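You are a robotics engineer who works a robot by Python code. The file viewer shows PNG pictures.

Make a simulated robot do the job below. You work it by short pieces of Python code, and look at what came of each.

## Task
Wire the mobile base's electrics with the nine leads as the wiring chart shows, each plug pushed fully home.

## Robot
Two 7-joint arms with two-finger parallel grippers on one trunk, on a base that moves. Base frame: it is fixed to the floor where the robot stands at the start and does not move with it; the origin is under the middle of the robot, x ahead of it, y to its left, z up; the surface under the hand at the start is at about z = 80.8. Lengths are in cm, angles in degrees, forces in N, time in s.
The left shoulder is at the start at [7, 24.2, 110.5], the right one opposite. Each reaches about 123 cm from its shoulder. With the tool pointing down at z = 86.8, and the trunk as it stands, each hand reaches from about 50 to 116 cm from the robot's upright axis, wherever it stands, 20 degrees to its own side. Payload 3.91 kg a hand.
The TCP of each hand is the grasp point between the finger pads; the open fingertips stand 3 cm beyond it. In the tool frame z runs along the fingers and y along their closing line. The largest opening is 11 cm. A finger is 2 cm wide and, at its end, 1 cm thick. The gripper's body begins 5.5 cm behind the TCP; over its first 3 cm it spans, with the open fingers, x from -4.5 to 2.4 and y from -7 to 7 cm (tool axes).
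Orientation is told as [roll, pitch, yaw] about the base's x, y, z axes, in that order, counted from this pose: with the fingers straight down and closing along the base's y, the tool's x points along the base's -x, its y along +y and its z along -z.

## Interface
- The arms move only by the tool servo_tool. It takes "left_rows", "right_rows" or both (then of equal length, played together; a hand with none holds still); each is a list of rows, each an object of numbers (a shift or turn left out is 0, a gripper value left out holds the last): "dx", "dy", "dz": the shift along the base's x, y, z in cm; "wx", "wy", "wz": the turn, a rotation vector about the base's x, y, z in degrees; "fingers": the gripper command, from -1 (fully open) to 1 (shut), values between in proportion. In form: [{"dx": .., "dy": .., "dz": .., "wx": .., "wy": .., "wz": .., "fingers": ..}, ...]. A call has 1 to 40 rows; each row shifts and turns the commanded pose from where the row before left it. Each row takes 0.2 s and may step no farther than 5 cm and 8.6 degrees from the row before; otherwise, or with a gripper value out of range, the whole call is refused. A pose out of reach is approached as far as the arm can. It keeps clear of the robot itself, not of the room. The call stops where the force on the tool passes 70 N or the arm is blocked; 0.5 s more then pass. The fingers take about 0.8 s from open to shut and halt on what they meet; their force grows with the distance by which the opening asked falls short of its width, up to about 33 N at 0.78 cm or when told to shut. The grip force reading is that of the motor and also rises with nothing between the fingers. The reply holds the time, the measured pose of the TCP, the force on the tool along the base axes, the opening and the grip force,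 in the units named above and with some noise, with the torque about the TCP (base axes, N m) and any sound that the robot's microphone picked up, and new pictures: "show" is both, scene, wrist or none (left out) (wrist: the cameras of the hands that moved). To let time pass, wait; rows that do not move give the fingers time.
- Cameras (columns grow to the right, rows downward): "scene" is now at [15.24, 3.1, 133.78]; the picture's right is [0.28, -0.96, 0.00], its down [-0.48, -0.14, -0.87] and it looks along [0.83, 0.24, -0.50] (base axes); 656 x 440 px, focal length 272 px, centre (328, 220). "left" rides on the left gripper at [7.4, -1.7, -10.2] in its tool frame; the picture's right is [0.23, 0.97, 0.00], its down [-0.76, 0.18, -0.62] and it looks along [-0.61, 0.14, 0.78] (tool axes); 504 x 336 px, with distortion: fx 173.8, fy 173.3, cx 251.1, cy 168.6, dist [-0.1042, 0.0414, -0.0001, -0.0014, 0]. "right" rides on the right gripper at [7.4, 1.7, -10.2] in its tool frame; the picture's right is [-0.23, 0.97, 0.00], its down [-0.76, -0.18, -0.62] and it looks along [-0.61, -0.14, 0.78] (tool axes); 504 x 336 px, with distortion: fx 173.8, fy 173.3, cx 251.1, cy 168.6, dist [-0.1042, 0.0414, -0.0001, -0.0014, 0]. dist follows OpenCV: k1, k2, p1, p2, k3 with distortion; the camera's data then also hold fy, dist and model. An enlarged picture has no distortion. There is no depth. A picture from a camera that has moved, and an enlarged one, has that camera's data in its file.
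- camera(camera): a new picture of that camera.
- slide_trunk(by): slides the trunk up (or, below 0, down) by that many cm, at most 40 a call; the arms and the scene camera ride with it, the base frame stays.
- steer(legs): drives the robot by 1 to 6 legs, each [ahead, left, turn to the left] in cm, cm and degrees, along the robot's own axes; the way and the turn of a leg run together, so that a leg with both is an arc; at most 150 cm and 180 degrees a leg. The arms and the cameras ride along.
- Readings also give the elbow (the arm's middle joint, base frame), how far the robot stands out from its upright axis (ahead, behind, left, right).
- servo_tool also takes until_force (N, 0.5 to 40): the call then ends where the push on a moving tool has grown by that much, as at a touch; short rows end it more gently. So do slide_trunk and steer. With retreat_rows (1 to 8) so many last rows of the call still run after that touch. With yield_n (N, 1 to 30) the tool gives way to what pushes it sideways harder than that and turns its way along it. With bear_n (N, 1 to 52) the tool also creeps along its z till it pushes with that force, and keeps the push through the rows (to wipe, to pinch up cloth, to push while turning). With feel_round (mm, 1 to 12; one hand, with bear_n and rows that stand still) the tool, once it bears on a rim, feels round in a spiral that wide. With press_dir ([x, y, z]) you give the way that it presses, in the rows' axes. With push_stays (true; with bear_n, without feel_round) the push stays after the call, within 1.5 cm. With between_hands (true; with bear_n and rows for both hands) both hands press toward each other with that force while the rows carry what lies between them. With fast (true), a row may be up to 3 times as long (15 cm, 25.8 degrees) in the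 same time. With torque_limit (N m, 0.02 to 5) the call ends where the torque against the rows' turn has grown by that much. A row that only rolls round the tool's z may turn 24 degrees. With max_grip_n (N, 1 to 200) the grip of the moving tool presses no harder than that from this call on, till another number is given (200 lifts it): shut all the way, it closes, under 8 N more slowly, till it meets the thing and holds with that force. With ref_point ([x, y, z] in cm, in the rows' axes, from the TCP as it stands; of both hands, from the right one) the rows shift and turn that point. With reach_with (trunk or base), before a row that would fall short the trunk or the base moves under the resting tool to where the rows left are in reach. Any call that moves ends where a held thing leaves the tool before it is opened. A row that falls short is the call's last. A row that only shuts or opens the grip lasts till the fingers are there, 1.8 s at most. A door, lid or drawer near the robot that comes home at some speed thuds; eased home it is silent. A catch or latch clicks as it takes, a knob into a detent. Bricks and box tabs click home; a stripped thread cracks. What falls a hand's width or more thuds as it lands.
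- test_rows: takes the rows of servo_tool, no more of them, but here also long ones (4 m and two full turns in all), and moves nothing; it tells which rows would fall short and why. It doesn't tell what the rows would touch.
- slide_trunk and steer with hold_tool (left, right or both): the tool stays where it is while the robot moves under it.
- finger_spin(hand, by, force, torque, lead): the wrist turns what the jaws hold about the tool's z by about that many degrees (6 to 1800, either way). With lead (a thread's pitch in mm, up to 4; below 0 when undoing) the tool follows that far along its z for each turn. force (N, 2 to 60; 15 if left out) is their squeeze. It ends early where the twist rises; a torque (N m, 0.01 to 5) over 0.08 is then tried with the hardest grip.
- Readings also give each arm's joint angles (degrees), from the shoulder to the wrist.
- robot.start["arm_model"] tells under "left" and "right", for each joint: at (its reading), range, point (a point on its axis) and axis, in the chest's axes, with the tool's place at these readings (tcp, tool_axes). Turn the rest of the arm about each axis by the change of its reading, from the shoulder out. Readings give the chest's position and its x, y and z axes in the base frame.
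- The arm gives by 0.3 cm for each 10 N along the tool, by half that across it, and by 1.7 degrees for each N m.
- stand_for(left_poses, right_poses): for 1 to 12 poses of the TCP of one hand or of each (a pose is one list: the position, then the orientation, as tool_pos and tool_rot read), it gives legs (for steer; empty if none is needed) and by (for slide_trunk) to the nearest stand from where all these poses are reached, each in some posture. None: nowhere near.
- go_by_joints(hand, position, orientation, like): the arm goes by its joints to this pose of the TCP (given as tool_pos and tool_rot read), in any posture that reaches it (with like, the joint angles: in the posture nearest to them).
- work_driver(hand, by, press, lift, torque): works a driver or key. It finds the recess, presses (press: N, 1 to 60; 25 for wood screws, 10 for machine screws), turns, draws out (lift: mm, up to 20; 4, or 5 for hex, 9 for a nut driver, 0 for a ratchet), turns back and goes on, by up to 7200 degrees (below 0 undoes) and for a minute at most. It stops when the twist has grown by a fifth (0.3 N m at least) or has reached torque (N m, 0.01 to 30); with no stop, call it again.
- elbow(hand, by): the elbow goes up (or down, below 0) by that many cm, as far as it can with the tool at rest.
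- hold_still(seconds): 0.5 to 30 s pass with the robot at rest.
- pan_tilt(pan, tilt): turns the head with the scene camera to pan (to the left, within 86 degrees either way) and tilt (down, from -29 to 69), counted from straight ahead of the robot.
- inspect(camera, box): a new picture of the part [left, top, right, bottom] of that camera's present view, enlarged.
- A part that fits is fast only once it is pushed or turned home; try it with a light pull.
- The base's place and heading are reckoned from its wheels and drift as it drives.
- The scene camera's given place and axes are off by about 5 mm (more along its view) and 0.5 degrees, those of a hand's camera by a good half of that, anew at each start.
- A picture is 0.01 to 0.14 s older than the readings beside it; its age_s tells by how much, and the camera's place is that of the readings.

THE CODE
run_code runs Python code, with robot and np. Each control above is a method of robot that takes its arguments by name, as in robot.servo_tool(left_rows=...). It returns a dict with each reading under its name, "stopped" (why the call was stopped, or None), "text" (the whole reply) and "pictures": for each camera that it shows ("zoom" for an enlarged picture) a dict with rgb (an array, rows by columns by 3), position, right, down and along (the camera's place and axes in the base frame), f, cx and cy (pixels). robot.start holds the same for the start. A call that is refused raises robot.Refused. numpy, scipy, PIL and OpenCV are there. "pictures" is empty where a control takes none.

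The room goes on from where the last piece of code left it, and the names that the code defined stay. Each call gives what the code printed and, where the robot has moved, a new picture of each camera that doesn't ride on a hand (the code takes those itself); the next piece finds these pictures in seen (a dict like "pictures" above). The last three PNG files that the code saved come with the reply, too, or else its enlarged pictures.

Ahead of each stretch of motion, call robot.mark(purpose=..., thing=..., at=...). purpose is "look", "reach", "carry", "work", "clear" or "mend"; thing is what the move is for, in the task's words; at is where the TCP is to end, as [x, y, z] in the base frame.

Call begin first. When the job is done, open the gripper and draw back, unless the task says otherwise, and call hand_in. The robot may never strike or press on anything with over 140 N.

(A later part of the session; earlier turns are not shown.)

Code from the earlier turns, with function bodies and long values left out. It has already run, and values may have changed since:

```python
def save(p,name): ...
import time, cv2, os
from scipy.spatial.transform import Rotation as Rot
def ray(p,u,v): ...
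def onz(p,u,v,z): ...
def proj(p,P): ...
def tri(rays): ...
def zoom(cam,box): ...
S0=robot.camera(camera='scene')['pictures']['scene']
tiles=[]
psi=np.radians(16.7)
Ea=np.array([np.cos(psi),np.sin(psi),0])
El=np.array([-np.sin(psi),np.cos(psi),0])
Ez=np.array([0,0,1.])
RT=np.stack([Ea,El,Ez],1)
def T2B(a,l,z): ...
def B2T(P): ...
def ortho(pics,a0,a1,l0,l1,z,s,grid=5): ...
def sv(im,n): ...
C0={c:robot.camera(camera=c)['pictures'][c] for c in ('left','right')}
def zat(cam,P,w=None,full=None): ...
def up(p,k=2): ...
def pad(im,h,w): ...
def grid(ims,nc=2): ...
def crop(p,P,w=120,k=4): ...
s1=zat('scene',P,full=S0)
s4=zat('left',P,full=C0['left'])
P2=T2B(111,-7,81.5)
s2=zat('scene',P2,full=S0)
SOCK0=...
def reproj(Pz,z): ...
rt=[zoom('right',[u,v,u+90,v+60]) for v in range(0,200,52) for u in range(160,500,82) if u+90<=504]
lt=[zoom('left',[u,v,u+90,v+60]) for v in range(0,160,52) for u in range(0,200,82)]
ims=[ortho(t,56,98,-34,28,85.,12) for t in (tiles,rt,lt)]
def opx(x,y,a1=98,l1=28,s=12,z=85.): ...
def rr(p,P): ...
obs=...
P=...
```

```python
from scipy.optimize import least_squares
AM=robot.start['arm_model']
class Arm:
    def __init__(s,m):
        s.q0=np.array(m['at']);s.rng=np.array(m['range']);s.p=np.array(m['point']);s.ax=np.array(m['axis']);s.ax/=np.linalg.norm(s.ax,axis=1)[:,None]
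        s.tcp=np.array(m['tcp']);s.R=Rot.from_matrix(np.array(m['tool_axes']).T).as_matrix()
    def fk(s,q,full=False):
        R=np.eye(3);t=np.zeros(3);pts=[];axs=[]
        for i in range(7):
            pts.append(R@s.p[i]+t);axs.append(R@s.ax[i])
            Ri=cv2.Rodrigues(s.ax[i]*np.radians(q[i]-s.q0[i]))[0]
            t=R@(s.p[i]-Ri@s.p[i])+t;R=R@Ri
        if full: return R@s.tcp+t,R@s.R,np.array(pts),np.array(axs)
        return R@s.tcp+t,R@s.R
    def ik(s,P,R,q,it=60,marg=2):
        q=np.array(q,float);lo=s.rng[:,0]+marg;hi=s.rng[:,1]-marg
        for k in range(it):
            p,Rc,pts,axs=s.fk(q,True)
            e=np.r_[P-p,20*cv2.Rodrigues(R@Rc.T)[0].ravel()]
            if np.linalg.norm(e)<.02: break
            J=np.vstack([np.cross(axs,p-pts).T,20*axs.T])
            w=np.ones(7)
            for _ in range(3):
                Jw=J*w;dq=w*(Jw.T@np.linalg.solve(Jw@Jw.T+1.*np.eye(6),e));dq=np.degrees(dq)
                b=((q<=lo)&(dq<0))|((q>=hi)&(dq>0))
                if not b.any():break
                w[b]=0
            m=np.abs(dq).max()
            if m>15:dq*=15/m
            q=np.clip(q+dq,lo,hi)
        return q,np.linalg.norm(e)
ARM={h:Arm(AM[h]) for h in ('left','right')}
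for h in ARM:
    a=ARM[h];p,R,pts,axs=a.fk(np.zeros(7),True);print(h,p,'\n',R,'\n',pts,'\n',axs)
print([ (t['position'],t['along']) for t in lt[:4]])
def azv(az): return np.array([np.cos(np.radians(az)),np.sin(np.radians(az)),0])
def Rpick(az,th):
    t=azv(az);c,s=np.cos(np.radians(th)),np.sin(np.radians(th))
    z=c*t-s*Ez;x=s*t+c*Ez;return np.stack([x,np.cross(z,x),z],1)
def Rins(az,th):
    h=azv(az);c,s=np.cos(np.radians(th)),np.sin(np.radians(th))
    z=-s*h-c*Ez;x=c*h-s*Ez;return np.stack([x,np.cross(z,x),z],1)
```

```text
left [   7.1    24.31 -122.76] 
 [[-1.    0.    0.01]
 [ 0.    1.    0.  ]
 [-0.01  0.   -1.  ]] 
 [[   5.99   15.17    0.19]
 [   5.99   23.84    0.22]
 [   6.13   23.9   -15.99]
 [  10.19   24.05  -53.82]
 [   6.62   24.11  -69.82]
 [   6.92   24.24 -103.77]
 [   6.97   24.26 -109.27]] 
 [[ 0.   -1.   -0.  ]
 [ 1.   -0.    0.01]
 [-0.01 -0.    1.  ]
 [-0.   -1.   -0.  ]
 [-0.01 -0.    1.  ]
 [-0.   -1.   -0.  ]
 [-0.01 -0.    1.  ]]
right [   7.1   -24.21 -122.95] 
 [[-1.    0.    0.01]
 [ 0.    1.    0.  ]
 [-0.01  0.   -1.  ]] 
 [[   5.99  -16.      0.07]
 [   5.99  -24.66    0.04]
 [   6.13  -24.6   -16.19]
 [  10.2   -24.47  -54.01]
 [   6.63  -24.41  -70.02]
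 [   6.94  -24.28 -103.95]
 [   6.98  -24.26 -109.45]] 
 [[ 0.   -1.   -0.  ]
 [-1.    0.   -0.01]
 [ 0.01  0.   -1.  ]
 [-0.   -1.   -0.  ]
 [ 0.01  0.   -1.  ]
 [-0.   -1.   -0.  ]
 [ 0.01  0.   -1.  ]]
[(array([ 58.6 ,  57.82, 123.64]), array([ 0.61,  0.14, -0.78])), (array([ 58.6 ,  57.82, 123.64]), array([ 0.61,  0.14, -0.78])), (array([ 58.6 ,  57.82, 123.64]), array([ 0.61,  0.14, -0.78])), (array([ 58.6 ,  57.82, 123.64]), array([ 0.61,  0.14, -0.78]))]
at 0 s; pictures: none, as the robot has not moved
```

```python
def Ry(a):c,s=np.cos(a),np.sin(a);return np.array([[c,0,s],[0,1,0],[-s,0,c]])
def Rz(a):c,s=np.cos(a),np.sin(a);return np.array([[c,-s,0],[s,c,0],[0,0,1.]])
def Rx(a):c,s=np.cos(a),np.sin(a);return np.array([[1,0,0],[0,c,-s],[0,s,c]])
SW=np.radians(np.arange(-180,180,4.))
def sweep(h,P,R):
    """chest-frame pose -> joint solutions (n,7), elbows"""
    sg=1 if h=='left' else -1
    S=np.array([6.,23.84 if sg>0 else -24.66,.1]);Wp=P-19*R[:,2];d=Wp-S;D=np.linalg.norm(d)
    u=np.array([3.75,0,-54.05]);f=np.array([-3.7,0,-49.9])
    qs=np.radians(np.linspace(0,150,301));ws=np.stack([u[0]+f[0]*np.cos(qs)-f[2]*np.sin(qs),0*qs,u[2]+f[0]*np.sin(qs)+f[2]*np.cos(qs)],1);Ls=np.linalg.norm(ws,axis=1)
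    i0=Ls.argmax()
    if D>Ls[i0] or D<Ls[-1]: return np.zeros((0,7)),np.zeros((0,3))
    q4=np.interp(-D,-Ls[i0:],qs[i0:]);w=u+Ry(-q4)@f
    ax=np.cross(w,d);R0=Rot.from_rotvec(ax/np.linalg.norm(ax)*np.arccos(np.clip(w@d/D/np.linalg.norm(w),-1,1)))
    Rs=Rot.from_rotvec(np.outer(SW,d/D))*R0
    e=Rs.as_euler('YXZ');out=[];els=[]
    el=S+Rs.apply(u)
    Rw=(Rs*Rot.from_matrix(Ry(-q4))).inv()*Rot.from_matrix(R@np.diag([-1,1,-1.]))
    z=Rw.as_euler('ZYZ')
    wr=lambda a:(a+180)%360-180
    for e_ in (e,np.stack([e[:,0]+np.pi,np.pi-e[:,1],e[:,2]+np.pi],1)):
        for z_ in (z,np.stack([z[:,0]+np.pi,-z[:,1],z[:,2]+np.pi],1)):
            q=np.degrees(np.stack([-e_[:,0],sg*e_[:,1],sg*e_[:,2],q4+0*SW,sg*z_[:,0],-z_[:,1],sg*z_[:,2]],1))
            out.append(wr(q));els.append(el)
    return np.vstack(out),np.vstack(els)
RNG=np.array(AM['left']['range'])
def margin(q): return np.minimum(q-RNG[:,0],RNG[:,1]-q).min(-1)
for h in ARM:
    a=ARM[h];q,el=sweep(h,a.tcp,a.R);i=np.abs(q-a.q0).sum(1).argmin();print(q[i],a.q0)
PICK=dict(O1=(80,39,-103),K1=(67,47,-165),O2=(105,4,100),B1=(103,-16,-135),K2=(111,-21,-95),B2=(102,-38,140),O3=(89,-35,0),Y=(77,-45,180),O4=(64,-43,115))
def best(h,P,R,st):
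    a,l,yaw,z=st;Rb=Rz(np.radians(yaw))
    q,el=sweep(h,Rb.T@(P-np.array([a+.6,l+.4,z])),Rb.T@R)
    if not len(q): return -99,None
    m=margin(q);m=np.where(el[:,2]+z>100,m,-90);i=m.argmax();return m[i],q[i]
for st in [(0,0,-16.7,110),(0,0,-16.7,135),(20,0,0,110),(20,0,0,125),(20,0,0,140),(24,-5,0,130),(24,-5,0,145)]:
    print(st)
    for h in ARM:
        s=''
        for k,(a,l,az) in PICK.items():
            R=Rpick(az,45);s+='%s %3d  '%(k,best(h,np.array([a,l,80.7])-2.3*R[:,2],R,st)[0])
        s+='\n      '
        for k,(a,l) in dict(SCAN=(93,-19),L2=(81,-25),RU=(69,-18),LU=(69,-1),IN=(81,19)).items():
            s+=k+str([int(best(h,np.array([a,l,85.5])-2.3*Rins(az,45)[:,2],Rins(az,45),st)[0]) for az in (90,180,-90,0)])+' '
        print(' ',h[0],s)
```

```text
[  87.38   76.21  -60.75  102.23   94.49 -115.51   26.71] [  85.87   76.21  -59.83  102.3    94.47 -115.41   26.74]
[  87.13   23.35  -68.13   99.96  -89.96  110.28 -104.04] [  87.63   23.63  -69.49   99.95  -89.2   109.39 -104.01]
(0, 0, -16.7, 110)
  l O1  41  K1  25  O2  12  B1 -99  K2  15  B2 -99  O3  34  Y   4  O4   3  
      SCAN[55, 40, 10, 0] L2[48, 34, 11, 18] RU[28, 22, 15, 28] LU[22, 9, 14, 25] IN[39, 17, 12, 14] 
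  r O1 -99  K1 -99  O2 -99  B1 -99  K2 -99  B2 -99  O3  49  Y   7  O4  36  
      SCAN[14, 44, 39, -99] L2[19, 36, 52, 7] RU[19, 20, 41, 17] LU[11, 26, 41, 18] IN[-12, 15, 22, -99] 
(0, 0, -16.7, 135)
  l O1  53  K1  26  O2 -99  B1 -99  K2 -99  B2 -99  O3  30  Y -99  O4 -99  
      SCAN[54, 46, 15, -99] L2[55, 38, 15, 20] RU[40, 29, 17, 33] LU[34, 23, 17, 31] IN[51, 30, 18, 22] 
  r O1 -99  K1 -99  O2 -99  B1 -99  K2 -99  B2 -99  O3  52  Y  11  O4  41  
      SCAN[10, 40, 31, -99] L2[22, 47, 50, 9] RU[19, 32, 53, 21] LU[11, 38, 44, 18] IN[-99, 14, 19, -99] 
(20, 0, 0, 110)
  l O1  33  K1  22  O2  13  B1  33  K2  34  B2 -99  O3  16  Y   2  O4  -8  
      SCAN[44, 31, 8, 19] L2[32, 22, 5, 23] RU[14, 14, 11, 33] LU[6, -1, 21, 30] IN[20, 1, 14, 22] 
  r O1  -7  K1  -1  O2  52  B1  11  K2  16  B2  20  O3  13  Y  13  O4  21  
      SCAN[14, 16, 36, 17] L2[13, 1, 22, 19] RU[10, -99, 5, 24] LU[21, -2, 5, 29] IN[10, 24, 28, 28] 
(20, 0, 0, 125)
  l O1  40  K1  24  O2  16  B1  30  K2  31  B2 -99  O3  16  Y   0  O4  -9  
      SCAN[46, 31, 8, 19] L2[38, 22, 5, 22] RU[20, 18, 10, 33] LU[13, 6, 19, 34] IN[26, 8, 15, 25] 
  r O1  -9  K1  -3  O2  49  B1  14  K2  19  B2  25  O3  21  Y  20  O4  28  
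      SCAN[16, 22, 42, 21] L2[14, 8, 28, 24] RU[15, -2, 12, 29] LU[18, 4, 12, 34] IN[9, 25, 34, 27] 
(20, 0, 0, 140)
  l O1  52  K1  32  O2  19  B1  21  K2  22  B2 -99  O3  15  Y -99  O4 -14  
      SCAN[43, 32, 8, 15] L2[41, 24, 4, 19] RU[31, 20, 10, 31] LU[24, 18, 17, 36] IN[37, 20, 18, 29] 
  r O1 -99  K1 -11  O2  44  B1  16  K2  24  B2  25  O3  33  Y  26  O4  40  
      SCAN[20, 32, 52, 24] L2[17, 20, 38, 28] RU[14, 11, 24, 33] LU[16, 17, 24, 35] IN[9, 27, 44, 25] 
(24, -5, 0, 130)
  l O1  42  K1  27  O2  18  B1  37  K2  37  B2 -99  O3  21  Y   7  O4  -3  
      SCAN[44, 32, 12, 26] L2[33, 23, 9, 28] RU[17, 16, 12, 37] LU[11, 4, 17, 31] IN[26, 8, 14, 26] 
  r O1 -23  K1 -11  O2  47  B1  16  K2  20  B2  30  O3  20  Y  24  O4  24  
      SCAN[17, 21, 38, 25] L2[15, 8, 25, 28] RU[14, 0, 11, 28] LU[19, 9, 13, 36] IN[5, 21, 35, 24] 
(24, -5, 0, 145)
  l O1  56  K1  34  O2  21  B1  28  K2  30  B2 -99  O3  21  Y   0  O4  -5  
      SCAN[48, 35, 12, 22] L2[45, 26, 9, 25] RU[29, 17, 13, 35] LU[24, 18, 16, 36] IN[38, 21, 17, 30] 
  r O1 -99  K1 -99  O2  40  B1  18  K2  24  B2  31  O3  34  Y  30  O4  38  
      SCAN[19, 33, 50, 27] L2[16, 21, 37, 30] RU[15, 14, 24, 34] LU[17, 22, 26, 36] IN[5, 24, 42, 21]
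at 0 s; pictures: none, as the robot has not moved
```

```python
sv(up(S0,2),'a.png')
sv(grid([up(C0['left'],1.5),up(C0['right'],1.5)]),'b.png')
for u,v in [(183,345),(160,400),(150,415),(250,345),(640,338),(600,339)]:
    print((u,v),B2T(onz(S0,u,v,0)))
```

```text
(183, 345) [111.85  77.1    0.  ]
(160, 400) [83.62 74.89  0.  ]
(150, 415) [77.48 76.05  0.  ]
(250, 345) [111.49  40.29   0.  ]
(640, 338) [ 113.7  -178.85    0.  ]
(600, 339) [ 113.29 -155.66    0.  ]
at 0 s; pictures: a.png, b.png
```

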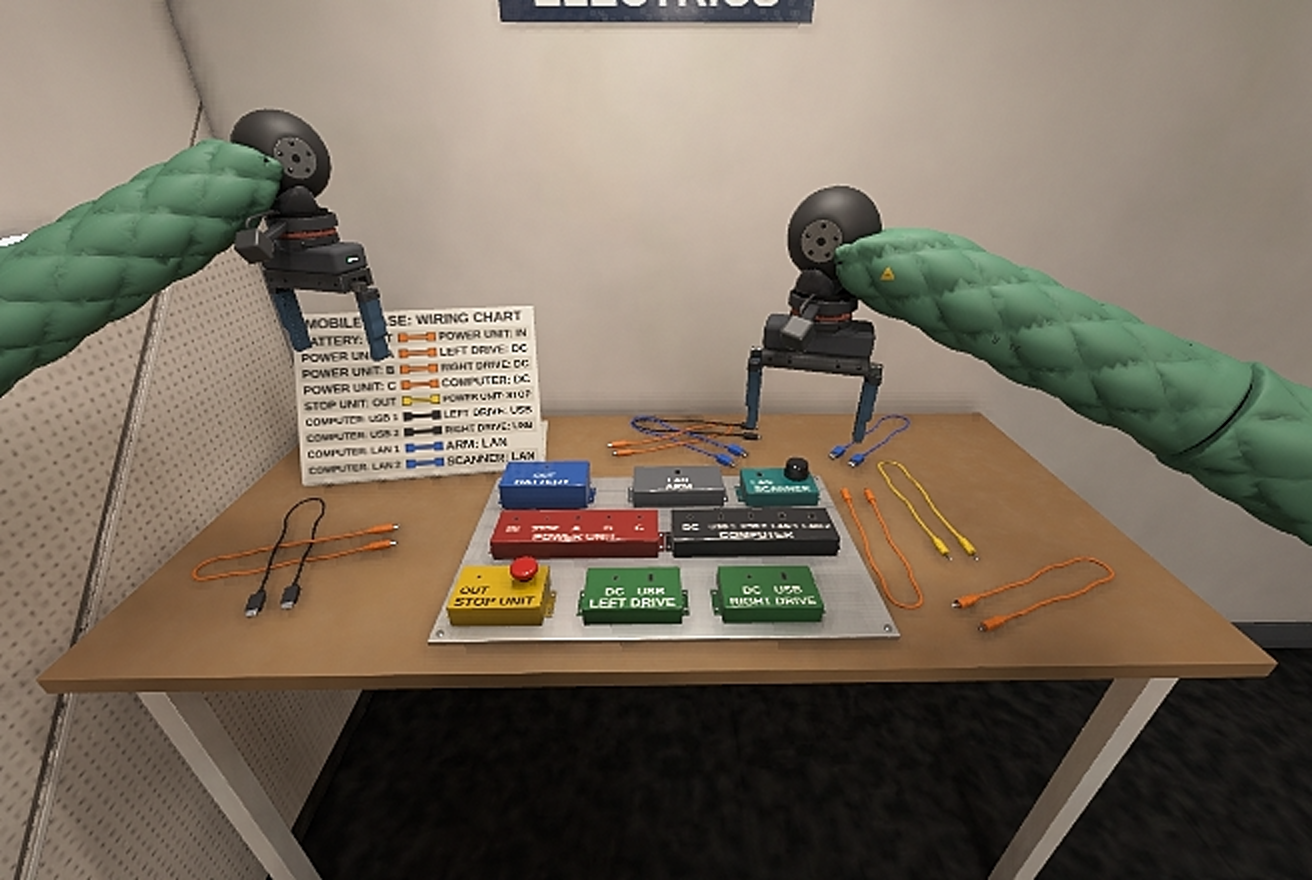

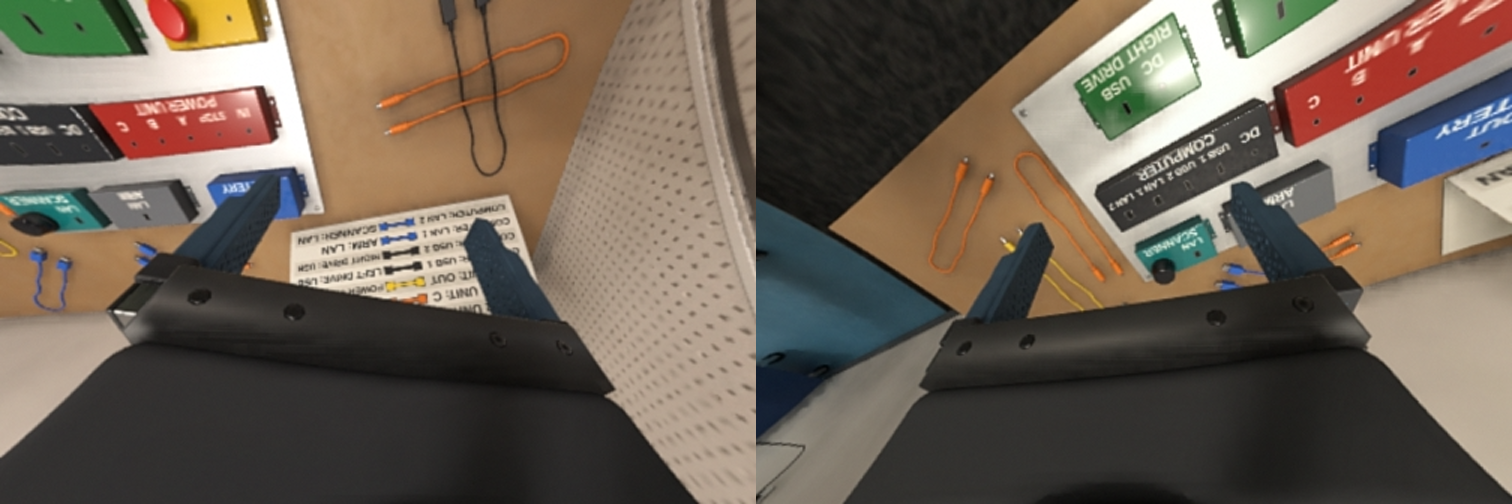

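```python
print(B2T(onz(S0,640,325,0)))
for st in [(20,-9,0,128),(20,-9,0,135),(20,-9,0,142),(17,-9,0,135)]:
    print(st)
    for h in ARM:
        s=''
        for k,(a,l,az) in PICK.items():
            R=Rpick(az,45);s+='%s %3d  '%(k,best(h,np.array([a+1.5,l,80.7])-2.3*R[:,2],R,st)[0])
        s+='\n      '
        for k,(a,l) in dict(SCAN=(93,-19),L2=(81,-25),RU=(69,-18),LU=(69,-1),IN=(81,19)).items():
            s+=k+str([int(best(h,np.array([a,l,85.5])-2.3*Rins(az,45)[:,2],Rins(az,45),st)[0]) for az in (90,180,-90,0)])+' '
        print(' ',h[0],s)
```

```text
[ 122.44 -187.76    0.  ]
(20, -9, 0, 128)
  l O1  49  K1  23  O2  18  B1  35  K2  36  B2 -99  O3  26  Y  10  O4   0  
      SCAN[46, 35, 15, 24] L2[34, 26, 12, 29] RU[17, 14, 16, 36] LU[13, 3, 16, 32] IN[31, 10, 15, 24] 
  r O1 -99  K1 -99  O2  40  B1  12  K2  19  B2  27  O3  24  Y  24  O4  26  
      SCAN[18, 25, 42, 24] L2[17, 11, 27, 26] RU[17, 2, 13, 32] LU[17, 13, 17, 36] IN[3, 21, 39, 19] 
(20, -9, 0, 135)
  l O1  52  K1  26  O2  19  B1  32  K2  33  B2 -99  O3  25  Y   7  O4   0  
      SCAN[51, 36, 15, 24] L2[38, 26, 11, 28] RU[22, 18, 16, 35] LU[18, 9, 16, 33] IN[35, 16, 16, 25] 
  r O1 -99  K1 -99  O2  37  B1  13  K2  21  B2  28  O3  29  Y  27  O4  31  
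      SCAN[17, 30, 47, 24] L2[16, 16, 32, 28] RU[16, 8, 18, 33] LU[17, 18, 22, 35] IN[2, 21, 39, 18] 
(20, -9, 0, 142)
  l O1  54  K1  30  O2  21  B1  26  K2  28  B2 -99  O3  24  Y   3  O4   0  
      SCAN[50, 38, 14, 23] L2[44, 28, 11, 27] RU[28, 19, 15, 36] LU[25, 15, 15, 34] IN[41, 22, 17, 27] 
  r O1 -99  K1 -99  O2  33  B1  13  K2  21  B2  27  O3  36  Y  29  O4  38  
      SCAN[19, 36, 53, 25] L2[17, 23, 38, 30] RU[15, 15, 25, 34] LU[16, 19, 28, 36] IN[2, 24, 38, 15] 
(17, -9, 0, 135)
  l O1  51  K1  25  O2  20  B1  27  K2  29  B2 -99  O3  25  Y   5  O4   0  
      SCAN[51, 39, 14, 21] L2[42, 29, 11, 27] RU[25, 20, 16, 36] LU[22, 11, 17, 33] IN[39, 19, 17, 25] 
  r O1 -99  K1 -99  O2  34  B1  10  K2  20  B2  24  O3  32  Y  25  O4  35  
      SCAN[17, 34, 51, 23] L2[16, 19, 36, 27] RU[16, 11, 22, 32] LU[17, 20, 25, 35] IN[2, 23, 38, 16]
at 0 s; pictures: none, as the robot has not moved
```

```python
robot.mark(purpose='reach',thing='the leads and the base board',at=[92,20,134])
r=robot.slide_trunk(by=27);print(r['stopped'])
r=robot.steer(legs=[[20.7,-5.9,16.5]]);print(r['stopped'])
r=robot.pan_tilt(pan=0,tilt=54);print(r['text'])
ST=r
```

```text
None
None
clock: 8.0
left_tool_pos: [67.14, 72.87, 140.25]
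left_tool_rot: [0.0, 0.1, 16.4]
left_force: [-0.7, -0.8, -0.2]
left_ft_torque: [0.01, 0.04, 0.0]
left_gripper_width: 10.98
left_gripper_force: 0.0
left_joint angles: [86.7, 76.5, -60.6, 102.6, 94.9, -115.4, 26.9]
left_elbow: [20.88, 76.56, 137.97]
right_tool_pos: [91.1, 20.58, 133.81]
right_tool_rot: [-0.1, 0.1, 16.5]
right_force: [0.3, -0.3, -0.4]
right_ft_torque: [0.01, 0.01, 0.02]
right_gripper_width: 11.01
right_gripper_force: 0.2
right_joint angles: [87.8, 23.7, -69.5, 100.2, -88.9, 109.5, -103.7]
right_elbow: [88.73, -27.54, 136.9]
the left forearm leant on something, up to 4 N
trunk travel left (down, up): [-81.8, 12.2]
robot x, y, heading: [21.07, -2.81, 16.5]
stands out: [79.5, 27.0, 85.0, 51.0]
chest position: [22.07, -1.99, 137.18]
chest axes: [[0.9585, 0.2848, -0.0095], [-0.2849, 0.9586, -0.0034], [0.0081, 0.0059, 0.9999]]
head pan, tilt: [0.1, 53.8]
at 8 s; pictures: scene
```

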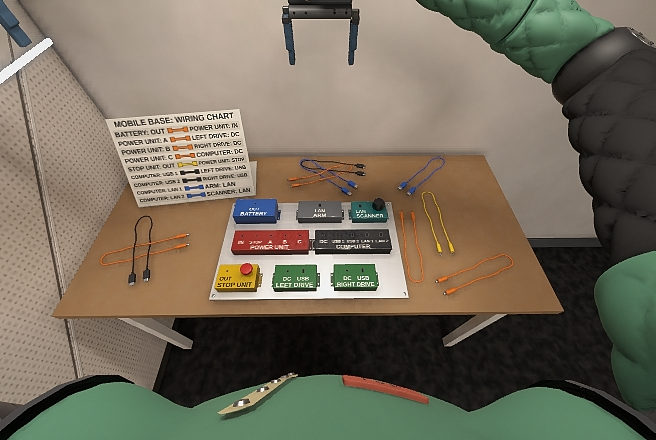

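```python
S1=robot.camera(camera='scene')['pictures']['scene']
L1=robot.camera(camera='left')['pictures']['left']
z=zoom('scene',[0,0,180,120])
sv(grid([z,up(L1,1.3)]),'a.png')
print(B2T(ST['left_elbow']),B2T(ST['left_tool_pos']),B2T(S1['position']))
for u,v in [(190,318),(160,375),(560,248),(596,248)]:
    print((u,v),B2T(onz(S1,u,v,0)))
print(B2T(tri([ray(S0,0,120),ray(S1,0,78)])[0]))
```

```text
[ 42.    67.33 137.97] [ 85.25  50.5  140.25] [ 33.26  -8.22 156.9 ]
(190, 318) [77.55 69.    0.  ]
(160, 375) [49.5  75.83  0.  ]
(560, 248) [ 122.99 -162.86    0.  ]
(596, 248) [ 123.02 -186.86    0.  ]
[105.16  88.74 118.68]
at 8 s; pictures: a.png
```

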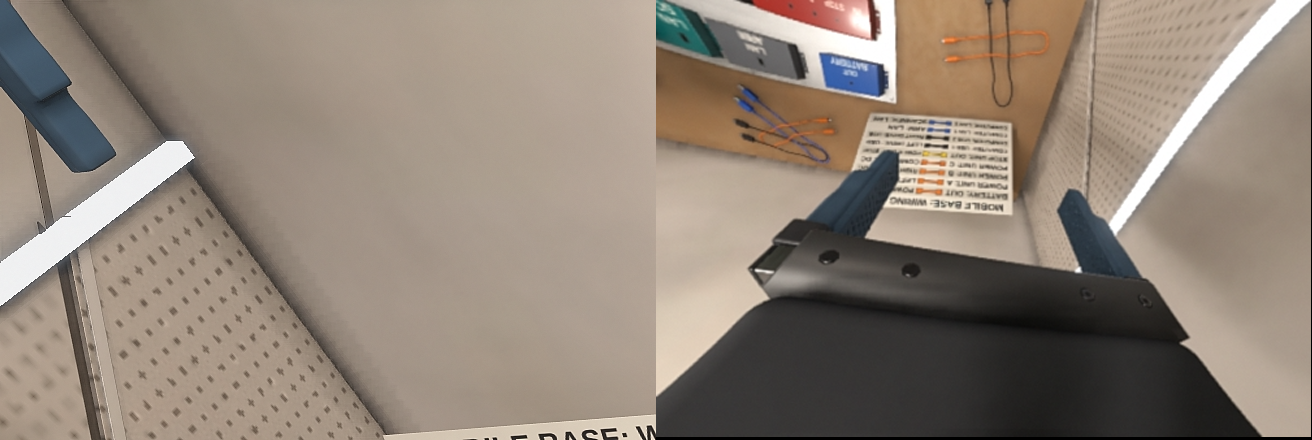

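```python
CORR={c:np.zeros(6) for c in ('scene','left','right')}
def corrected(p,x):
    Rc=np.stack([p['right0'],p['down0'],p['along0']],1)
    Rn=Rc@cv2.Rodrigues(np.radians(x[3:]))[0]
    q=dict(p);q['position']=p['pos0']+Rc@x[:3];q['right'],q['down'],q['along']=Rn.T
    return q
def prep(p,cam):
    p=dict(p);p['cam']=cam
    Rc=np.stack([p['right'],p['down'],p['along']],1);U,_,V=np.linalg.svd(Rc);Rc=U@V
    p['pos0']=np.array(p['position'],float);p['right0'],p['down0'],p['along0']=Rc.T
    return corrected(p,CORR[cam])
def cc(p): return corrected(p,CORR[p['cam']])
def shot(cam): return prep(robot.camera(camera=cam)['pictures'][cam],cam)
def zoom(cam,box): return prep(robot.inspect(camera=cam,box=[float(b) for b in box])['pictures']['zoom'],cam)
def zat(cam,P,w=None,full=None):
    full=full or shot(cam)
    H,W=full['rgb'].shape[:2]
    w=w or W/6; h=w*H/W
    u,v=proj(full,P)
    u0=np.clip(u-w/2,0,W-w);v0=np.clip(v-h/2,0,H-h)
    return zoom(cam,[u0,v0,u0+w,v0+h])
S1=shot('scene')
tiles1=[zoom('scene',[u0,v0,u0+110,v0+74]) for v0 in (145,205,262) for u0 in range(70,500,95)]
sv(ortho([S1]+tiles1,52,124,-76,70,80.8,11),'a.png')
R1=shot('right');L1=shot('left');sv(grid([L1,R1]),'b.png')
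```

```text
at 8 s; pictures: a.png, b.png
```

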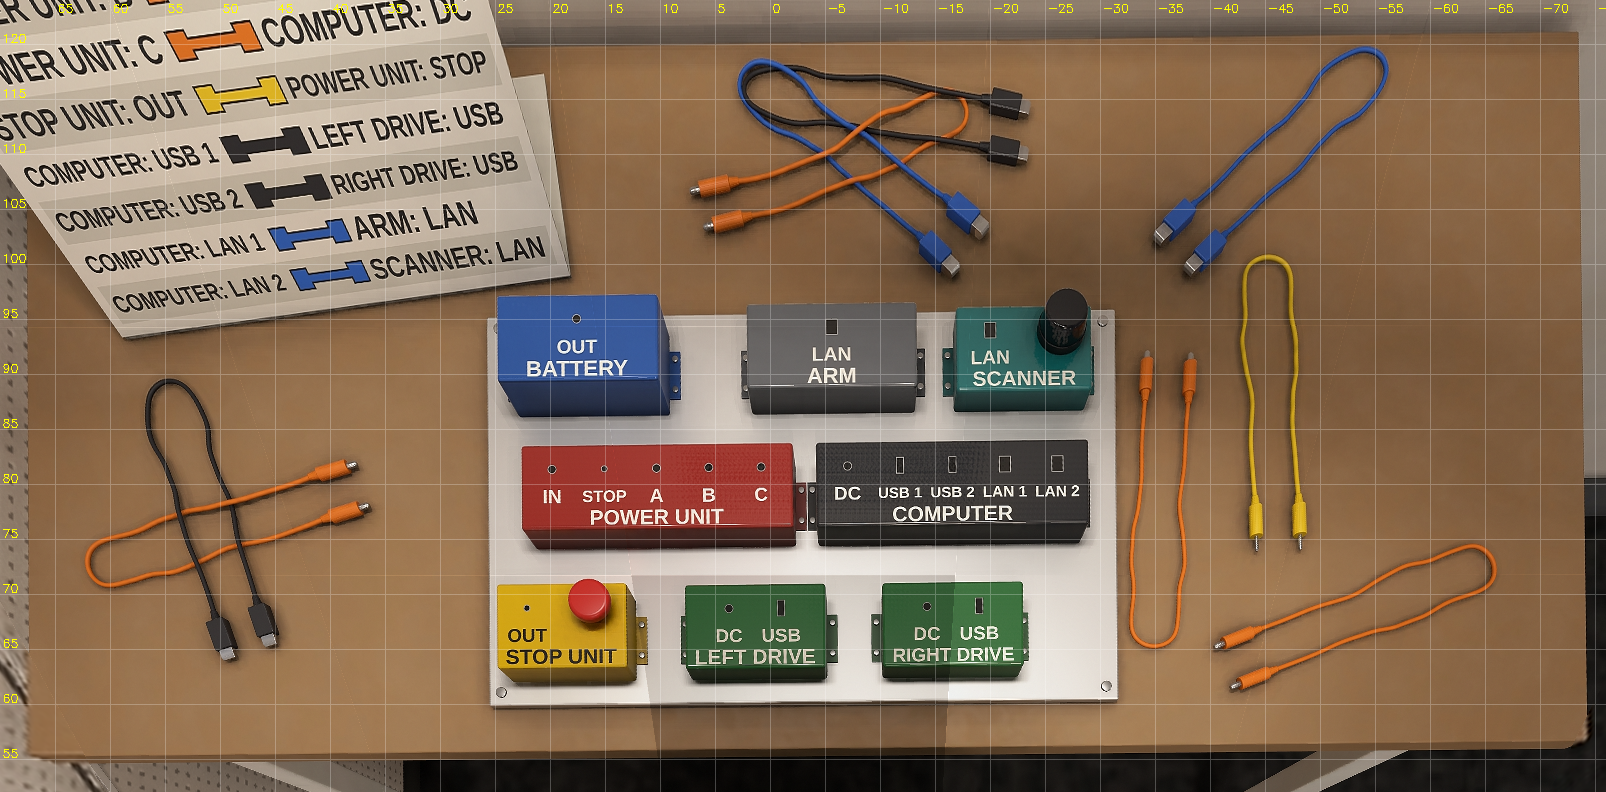

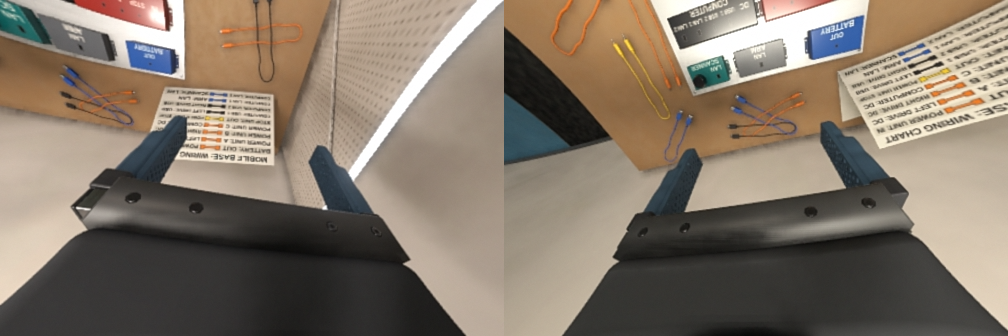

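```python
S1px=dict(BAT=(576,318.5),ARM=(831.5,326.5),SCAN=(990,330),IN=(552,469),STOP=(604,468.5),A=(656,468),B=(708.5,467.5),C=(761,467),CDC=(847.5,465.5),U1=(900,465),U2=(952,464.5),L1=(1005,464),L2=(1057.5,463.5),SO=(527,608),LDC=(728.5,608),LU=(781,607.5),RDC=(927,606.5),RU=(979,605.5))
Z0=dict(BAT=85.5,ARM=84,SCAN=83.7,SO=84,LDC=83.8,LU=83.8,RDC=83.8,RU=83.8)
SK={}
for k,(x,y) in S1px.items():
    P=T2B(124-y/11,70-x/11,80.8);o=S1['position'];d=P-o;SK[k]=o+d*(Z0.get(k,84.2)-o[2])/d[2]
KIND={k:('usb' if k in('U1','U2','LU','RU') else 'lan' if k in('L1','L2','ARM','SCAN') else 'jack' if k in('SO','STOP') else 'dc') for k in SK}
def patch(p,P,half=1.5,s=60,e1=None,e2=None,h2=None):
    """view of a plane through P: picture-up = e1, picture-left = e2"""
    e1=Ea if e1 is None else e1;e2=El if e2 is None else e2;h2=h2 or half
    g=(np.arange(int(2*half*s))+.5)/s-half;g2=(np.arange(int(2*h2*s))+.5)/s-h2
    X,Y=np.meshgrid(g2,g)
    Q=P-Y[...,None]*e1-X[...,None]*e2
    uv=proj(p,Q).astype(np.float32)
    return cv2.remap(np.asarray(p['rgb']).astype(np.uint8),uv[...,0]-PIXOFF,uv[...,1]-PIXOFF,cv2.INTER_CUBIC)
PIXOFF=0.0
def inview(p,P,m=3):
    if (P-p['position'])@p['along']<=0.5: return False
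    d=(P-p['position']);d=d/np.linalg.norm(d)
    if d@p['along']<0.45: return False
    u,v=proj(p,P);H,W=p['rgb'].shape[:2];return m<u<W-m and m<v<H-m
ims=[]
for k in SK:
    z=zat('scene',SK[k],full=S1);im=patch(z,SK[k]);ims.append(im)
for cam,F in (('right',R1),('left',L1)):
  for k in SK:
    if inview(F,SK[k]):
        z=zat(cam,SK[k],full=F);im=patch(z,SK[k]);cv2.putText(im,cam[0]+k,(2,14),0,.5,(255,255,0),1);ims.append(im)
sv(grid(ims,9),'a.png')
```

```text
at 8 s; pictures: a.png
```

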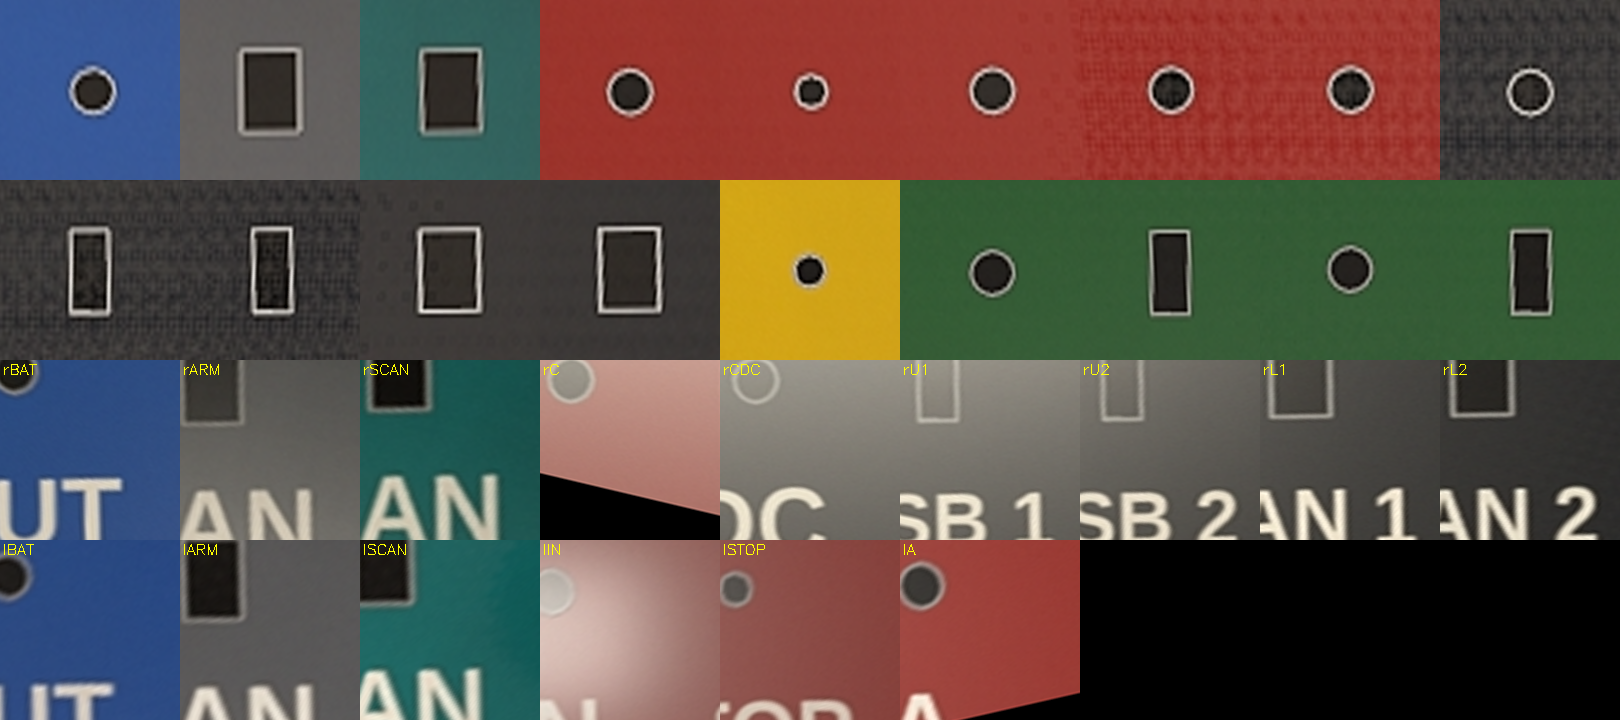

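```python
RIM=dict(dc=(.36,),jack=(.26,),usb=(.705,.33),lan=(.695,.51))
def rimT(kind,s=60):
    n=int(1.0*s);g=np.arange(-n,n+1)/s;X,Y=np.meshgrid(g,g);r=RIM[kind]
    d=np.hypot(X,Y)-r[0] if len(r)==1 else np.maximum(np.abs(Y)-r[0],np.abs(X)-r[1])
    w=.04;T=(1-(d/w)**2)*np.exp(-.5*(d/w)**2);return (T-T.mean()).astype(np.float32)
def findsock(z,k,P,half=1.8,s=60):
    im=patch(z,P,half,s);g=im.min(2).astype(np.float32)
    g=cv2.GaussianBlur(g,(0,0),1.2)-cv2.GaussianBlur(g,(0,0),4);g=np.tanh(np.maximum(g,-3)/12).astype(np.float32)
    T=rimT(KIND[k],s);C=cv2.matchTemplate(g,T,cv2.TM_CCOEFF_NORMED)
    y,x=np.unravel_index(C.argmax(),C.shape);sc=C[y,x]
    if min(x,y)<1 or max(x,y)>len(C)-2: return None,0,im
    fx=x+.5*(C[y,x-1]-C[y,x+1])/(C[y,x-1]-2*sc+C[y,x+1]);fy=y+.5*(C[y-1,x]-C[y+1,x])/(C[y-1,x]-2*sc+C[y+1,x])
    fx+=s;fy+=s
    Q=P-((fy+.5)/s-half)*Ea-((fx+.5)/s-half)*El
    cv2.drawMarker(im,(int(round(fx)),int(round(fy))),(0,255,0),0,8);cv2.putText(im,'%s %s %.2f'%(z['cam'][0],k,sc),(2,14),0,.5,(255,255,0),1)
    return Q,sc,im
OBS=[];NV=[0]
def addobs(z,k,Q,view):
    d=Q-z['position'];d=np.array([d@z['right'],d@z['down'],d@z['along']]);d/=np.linalg.norm(d)
    OBS.append(dict(cam=z['cam'],k=k,d=d,pos=z['pos0'],R=np.stack([z['right0'],z['down0'],z['along0']],1),view=view))
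def survey(cam,keys=None,off=np.zeros(3),thr=.45,half=1.8):
    F=shot(cam);ims=[];NV[0]+=1
    for k in (keys or SK):
        P=SK[k]+off
        if not inview(F,P): continue
        z=zat(cam,P,full=F,w=None if np.linalg.norm(P-F['position'])>14 else 130)
        Q,sc,im=findsock(z,k,P,half)
        if sc>thr: addobs(z,k,Q,NV[0]);ims.append(im)
    return ims
ims=survey('scene')+survey('right',off=1.2*Ea+.9*El)+survey('left',off=1.*Ea+1.1*El)
sv(grid(ims,7),'a.png')
```

```text
at 8 s; pictures: a.png
```

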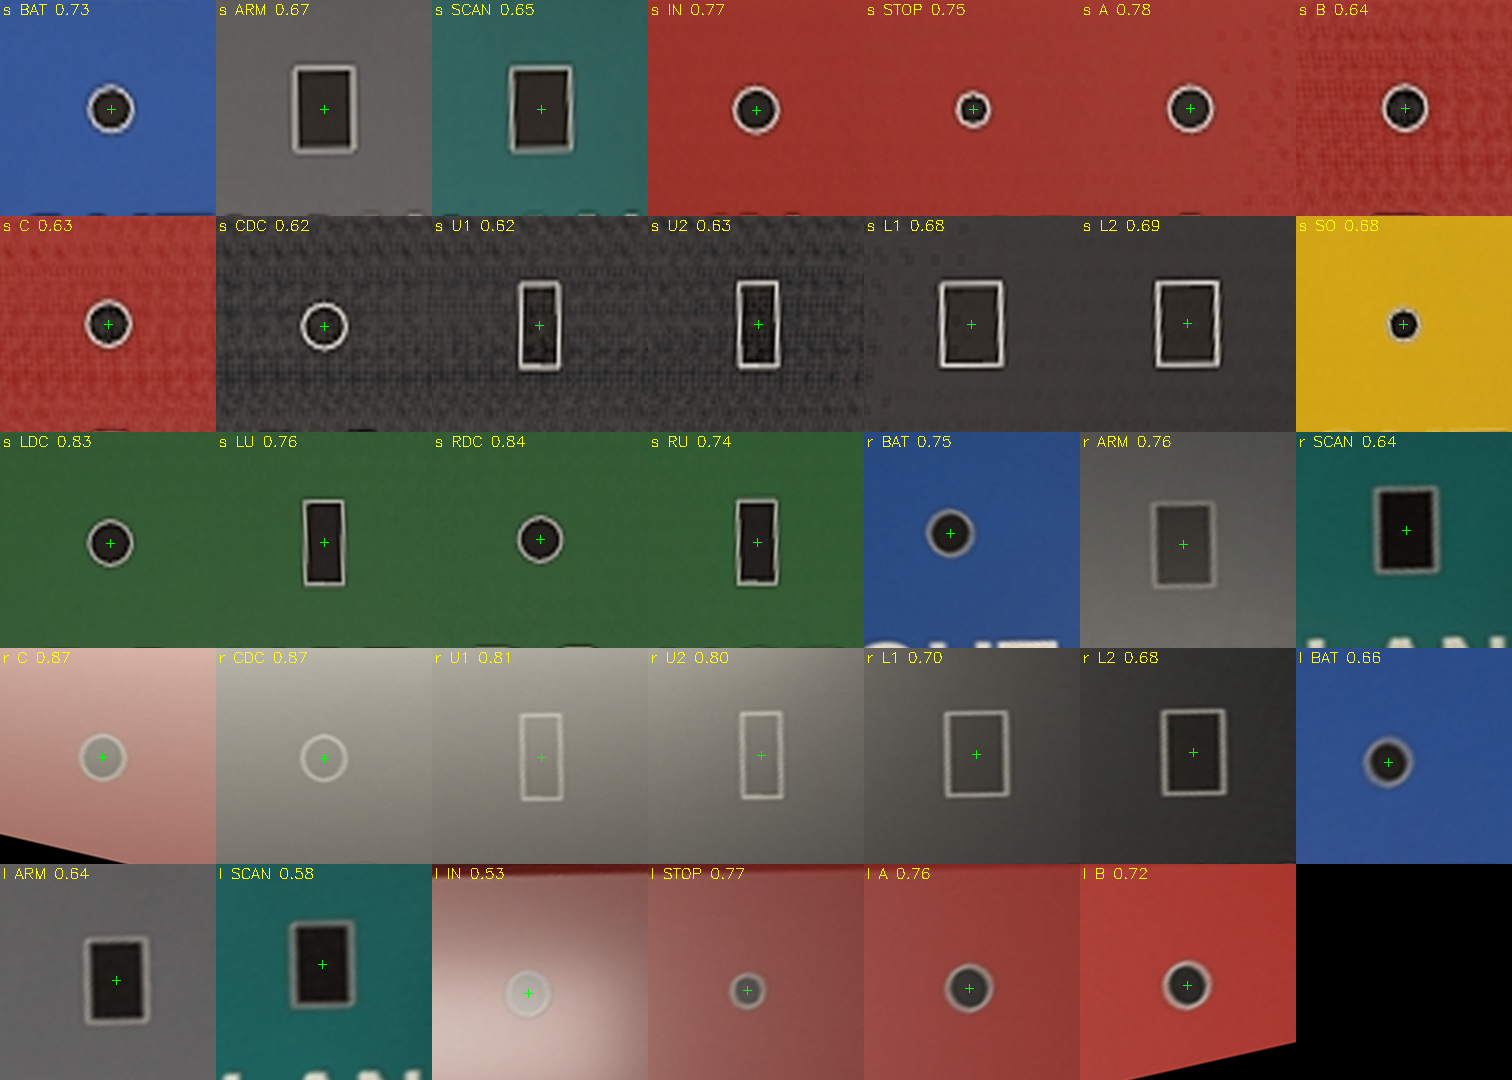

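```python
MOD=dict(BAT=0,ARM=1,SCAN=2,IN=3,STOP=3,A=3,B=3,C=3,CDC=4,U1=4,U2=4,L1=4,L2=4,SO=5,LDC=6,LU=6,RDC=7,RU=7)
KS=list(SK);CAMS=['scene','left','right'];VIEWERR={}
def bundle(verbose=True,sv_p=.04,sv_r=.08):
    views=sorted({o['view'] for o in OBS});vi=np.array([views.index(o['view']) for o in OBS])
    ki=np.array([KS.index(o['k']) for o in OBS]);ci=np.array([CAMS.index(o['cam']) for o in OBS]);mi=np.array([MOD[k] for k in KS])
    D=np.array([o['d'] for o in OBS]);Pz=np.array([o['pos'] for o in OBS]);RR=np.array([o['R'] for o in OBS])
    z0=np.zeros(8)
    for k in KS:z0[MOD[k]]=SK[k][2]
    x0=np.r_[np.array([SK[k][:2] for k in KS]).ravel(),z0,np.concatenate([CORR[c] for c in CAMS]),np.zeros(6*len(views))]
    pri=np.array([[.4,.4,.7,.5,.5,.5],[.25,.25,.35,.3,.3,.3],[.25,.25,.35,.3,.3,.3]])
    def f(x):
        P=np.c_[x[:36].reshape(18,2),x[36:44][mi]];c=x[44:62].reshape(3,6);v=x[62:].reshape(-1,6)
        e=c[ci]+v[vi];q=np.einsum('nji,nj->ni',RR,P[ki]-Pz)-e[:,:3]
        q=Rot.from_rotvec(np.radians(e[:,3:])).inv().apply(q);n=np.linalg.norm(q,axis=1)
        r=np.cross(q/n[:,None],D)/np.hypot(.0003,.008/n)[:,None]
        return np.r_[r.ravel(),(c/pri).ravel(),(v/np.array([sv_p]*3+[sv_r]*3)).ravel(),(x[42]-x[43])/.02]
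    s=least_squares(f,x0,loss='soft_l1',f_scale=2.5);x=s.x
    sd=np.sqrt(np.diag(np.linalg.inv(s.jac.T@s.jac)))
    for i,k in enumerate(KS):SK[k]=np.r_[x[2*i:2*i+2],x[36+MOD[k]]]
    for i,c in enumerate(CAMS):CORR[c]=x[44+6*i:50+6*i].copy()
    for i,v in enumerate(views):VIEWERR[v]=x[62+6*i:68+6*i]
    r=f(x)[:3*len(OBS)].reshape(-1,3);rn=np.linalg.norm(r,axis=1)
    if verbose:
        print('n',len(OBS),'rms',np.sqrt((rn**2).mean()).round(2),'worst',[(OBS[i]['view'],OBS[i]['k'],round(rn[i],1)) for i in np.argsort(-rn)[:3]])
        for i,c in enumerate(CAMS):print(c,CORR[c],sd[44+6*i:50+6*i])
        print('heights',x[36:44],'sd',sd[36:44].mean().round(2),sd[:36].mean().round(2))
    return rn
bundle()
for k in SK:print(k,B2T(SK[k]))
```

```text
code20:19: RuntimeWarning: invalid value encountered in sqrt
  sd=np.sqrt(np.diag(np.linalg.inv(s.jac.T@s.jac)))
n 34 rms 0.2 worst [(1, 'C', np.float64(0.4)), (1, 'BAT', np.float64(0.4)), (2, 'ARM', np.float64(0.3))]
scene [ 0.04 -0.13 -0.43  0.37 -0.48 -0.15] [0.2   nan 0.32  nan 0.29 0.2 ]
left [-0.01  0.02  0.15 -0.07 -0.22  0.06] [0.24 0.22 0.31 0.23 0.21 0.18]
right [-0.   -0.07 -0.05  0.08 -0.1  -0.21] [0.24 0.24 0.28 0.31 0.32 0.16]
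heights [85.32 84.08 83.45 83.99 83.95 91.52 67.94 67.94] sd 1304072085784.48 nan
BAT [92.28 17.15 85.32]
ARM [92.64 -4.9  84.08]
SCAN [ 92.88 -18.94  83.45]
IN [80.   19.65 83.99]
STOP [80.07 15.05 83.99]
A [80.14 10.44 83.99]
B [80.22  5.83 83.99]
C [80.3   1.22 83.99]
CDC [80.43 -6.4  83.95]
U1 [ 80.51 -11.01  83.95]
U2 [ 80.59 -15.62  83.95]
L1 [ 80.66 -20.24  83.95]
L2 [ 80.73 -24.84  83.95]
SO [64.17 18.67 91.52]
LDC [75.36  6.62 67.94]
LU [75.44  1.03 67.94]
RDC [ 75.69 -14.61  67.94]
RU [ 75.77 -20.19  67.94]
at 8 s; pictures: none, as the robot has not moved
```

```python
for k,(x,y) in S1px.items():
    if MOD[k]>=5: 
        o=S1['position'];d=SK[k]-o;SK[k]=o+d*(83.6-o[2])/d[2]
def bundle(verbose=True,sv_p=.04,sv_r=.08):
    views=sorted({o['view'] for o in OBS});vi=np.array([views.index(o['view']) for o in OBS])
    ki=np.array([KS.index(o['k']) for o in OBS]);ci=np.array([CAMS.index(o['cam']) for o in OBS]);mi=np.array([MOD[k] for k in KS])
    D=np.array([o['d'] for o in OBS]);Pz=np.array([o['pos'] for o in OBS]);RR=np.array([o['R'] for o in OBS])
    z0=np.zeros(8)
    for k in KS:z0[MOD[k]]=SK[k][2]
    x0=np.r_[np.array([SK[k][:2] for k in KS]).ravel(),z0,np.concatenate([CORR[c] for c in CAMS]),np.concatenate([VIEWERR.get(v,np.zeros(6)) for v in views])]
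    pri=np.array([[.4,.4,.7,.5,.5,.5],[.25,.25,.35,.3,.3,.3],[.25,.25,.35,.3,.3,.3]])
    def f(x):
        P=np.c_[x[:36].reshape(18,2),x[36:44][mi]];c=x[44:62].reshape(3,6);v=x[62:].reshape(-1,6)
        e=c[ci]+v[vi];q=np.einsum('nji,nj->ni',RR,P[ki]-Pz)-e[:,:3]
        q=Rot.from_rotvec(np.radians(e[:,3:])).inv().apply(q);n=np.linalg.norm(q,axis=1)
        r=np.cross(q/n[:,None],D)/np.hypot(.0002,.006/n)[:,None]
        return np.r_[r.ravel(),(c/pri).ravel(),(v/np.array([sv_p]*3+[sv_r]*3)).ravel(),(x[42]-x[43])/.02,(x[36:44]-83.8)/2]
    s=least_squares(f,x0,loss='soft_l1',f_scale=2.5);x=s.x
    sd=np.sqrt(np.diag(np.linalg.inv(s.jac.T@s.jac)))
    for i,k in enumerate(KS):SK[k]=np.r_[x[2*i:2*i+2],x[36+MOD[k]]]
    for i,c in enumerate(CAMS):CORR[c]=x[44+6*i:50+6*i].copy()
    for i,v in enumerate(views):VIEWERR[v]=x[62+6*i:68+6*i]
    r=f(x)[:3*len(OBS)].reshape(-1,3);rn=np.linalg.norm(r,axis=1)
    if verbose:
        print('n',len(OBS),'rms',np.sqrt((rn**2).mean()).round(2),'worst',[(OBS[i]['view'],OBS[i]['k'],round(float(rn[i]),1)) for i in np.argsort(-rn)[:3]])
        for i,c in enumerate(CAMS):print(c,CORR[c],sd[44+6*i:50+6*i])
        print('heights',x[36:44],'sd',np.median(sd[36:44]).round(2),np.median(sd[:36]).round(2))
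    return rn
bundle()
def setpsi():
    global psi,Ea,El,RT
    d=SK['IN']-SK['L2'];psi=np.arctan2(d[1],d[0])-np.pi/2
    Ea=np.array([np.cos(psi),np.sin(psi),0]);El=np.array([-np.sin(psi),np.cos(psi),0]);RT=np.stack([Ea,El,Ez],1);print('psi',np.degrees(psi))
setpsi()
def Rtool(az,al,roll=0): return RT@Rz(np.radians(az))@Rx(np.radians(roll))@Rpick(0,al)
def getpose(h,r=None):
    r=r or ST;return np.array(r[h+'_tool_pos']),Rot.from_euler('xyz',r[h+'_tool_rot'],degrees=True).as_matrix()@np.diag([-1,1,-1.])
def torot(R): return Rot.from_matrix(R@np.diag([-1,1,-1.])).as_euler('xyz',degrees=True)
CMD={h:getpose(h) for h in ARM};FING={h:-1. for h in ARM}
PAR={h:np.r_[B2T(CMD[h][0]),180-1.1,90] for h in ARM}
from scipy.interpolate import PchipInterpolator,CubicSpline
from scipy.ndimage import gaussian_filter1d
def w2f(w): return float(np.clip(1-2*w/11,-1,1))
def plan(h,wps,vp=3.8,vr=7.5,n=None,blend=.06):
    """wps: [a,l,z,az,alpha] of the TCP in table axes; corners are rounded"""
    W=np.vstack([PAR[h]]+[np.array(w,float) for w in wps])
    seg=np.maximum(np.linalg.norm(np.diff(W[:,:3],axis=0),axis=1)/vp,np.linalg.norm(np.diff(W[:,3:],axis=0),axis=1)/vr)+1e-6
    s=np.r_[0,np.cumsum(seg)];N=400;u=np.linspace(0,s[-1],N)
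    Q=np.stack([np.interp(u,s,W[:,i]) for i in range(5)],1)
    if len(W)>2:
        Qe=np.vstack([2*Q[0]-Q[:0:-1],Q,2*Q[-1]-Q[-2::-1]]);sg=min(blend*N,.9/s[-1]*N)
        Q=gaussian_filter1d(Qe,sg,axis=0)[N-1:2*N-1]
    L=s[-1];n=n or max(1,int(np.ceil(L+min(L,2.5))))
    tt=(np.arange(n)+.5);ramp=max(min(2.5,n/2),n-L if n-L<n/2 else n/2)
    v=np.minimum(1,np.minimum(tt,n-tt)/ramp);f=np.cumsum(v)/v.sum()
    return np.stack([np.interp(f*(N-1),np.arange(N),Q[:,i]) for i in range(5)],1)
def torows(h,Q,fing=None):
    P0,R0=CMD[h];rows=[]
    dP=P0-T2B(*PAR[h][:3]);dR=Rot.from_matrix(R0@Rtool(*PAR[h][3:]).T).as_rotvec();n=len(Q)
    for i,q in enumerate(Q):
        k=1-(i+1)/n;P=T2B(*q[:3])+k*dP;R=Rot.from_rotvec(k*dR).as_matrix()@Rtool(*q[3:])
        d=P-P0;w=np.degrees(Rot.from_matrix(R@R0.T).as_rotvec())
        row=dict(zip(('dx','dy','dz','wx','wy','wz'),map(float,np.r_[d,w])))
        if fing is not None: row['fingers']=float(fing)
        rows.append(row);P0,R0=P,R
    return rows
def chest(r=None):
    r=r or ST;return np.array(r['chest position']),np.array(r['chest axes']).T
def simq(h,Q,q=None):
    c,Rc=chest();q=np.array(ST[h+'_joint angles']) if q is None else q;out=[]
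    for w in Q:
        q,e=ARM[h].ik(Rc.T@(T2B(*w[:3])-c),Rc.T@Rtool(*w[3:]),q);pts=ARM[h].fk(q,True)[2]
        out.append(np.r_[q,e,B2T(c+Rc@pts[3])])
    return np.array(out)
for h in ARM: print(h,np.abs(Rtool(*PAR[h][3:])-CMD[h][1]).max(),PAR[h])
S1=cc(S1);tiles1=[cc(t) for t in tiles1]
sv(ortho([S1]+tiles1,52,126,-76,70,80.8,11),'a.png')
z=zoom('scene',[520,215,620,280]);sv(z['rgb'],'b.png')
```

```text
n 34 rms 0.24 worst [(1, 'C', 0.5), (2, 'ARM', 0.5), (3, 'ARM', 0.4)]
scene [ 0.1  -0.14 -0.49  0.34 -0.46 -0.15] [0.27 0.32 0.35 0.26 0.19 0.17]
left [ 0.02 -0.01  0.21 -0.07 -0.27  0.04] [0.23 0.22 0.27 0.23 0.18 0.17]
right [-0.01 -0.06 -0.05  0.06 -0.15 -0.24] [0.21 0.21 0.26 0.25 0.2  0.18]
heights [85.25 84.01 83.38 83.92 83.89 83.8  83.8  83.8 ] sd 0.47 0.32
psi 17.626021536521588
left 0.0021097475839295665 [ 86.05  49.12 140.25 178.9   90.  ]
right 0.0021691545635165376 [ 93.05  -7.97 133.81 178.9   90.  ]
at 8 s; pictures: a.png, b.png
```

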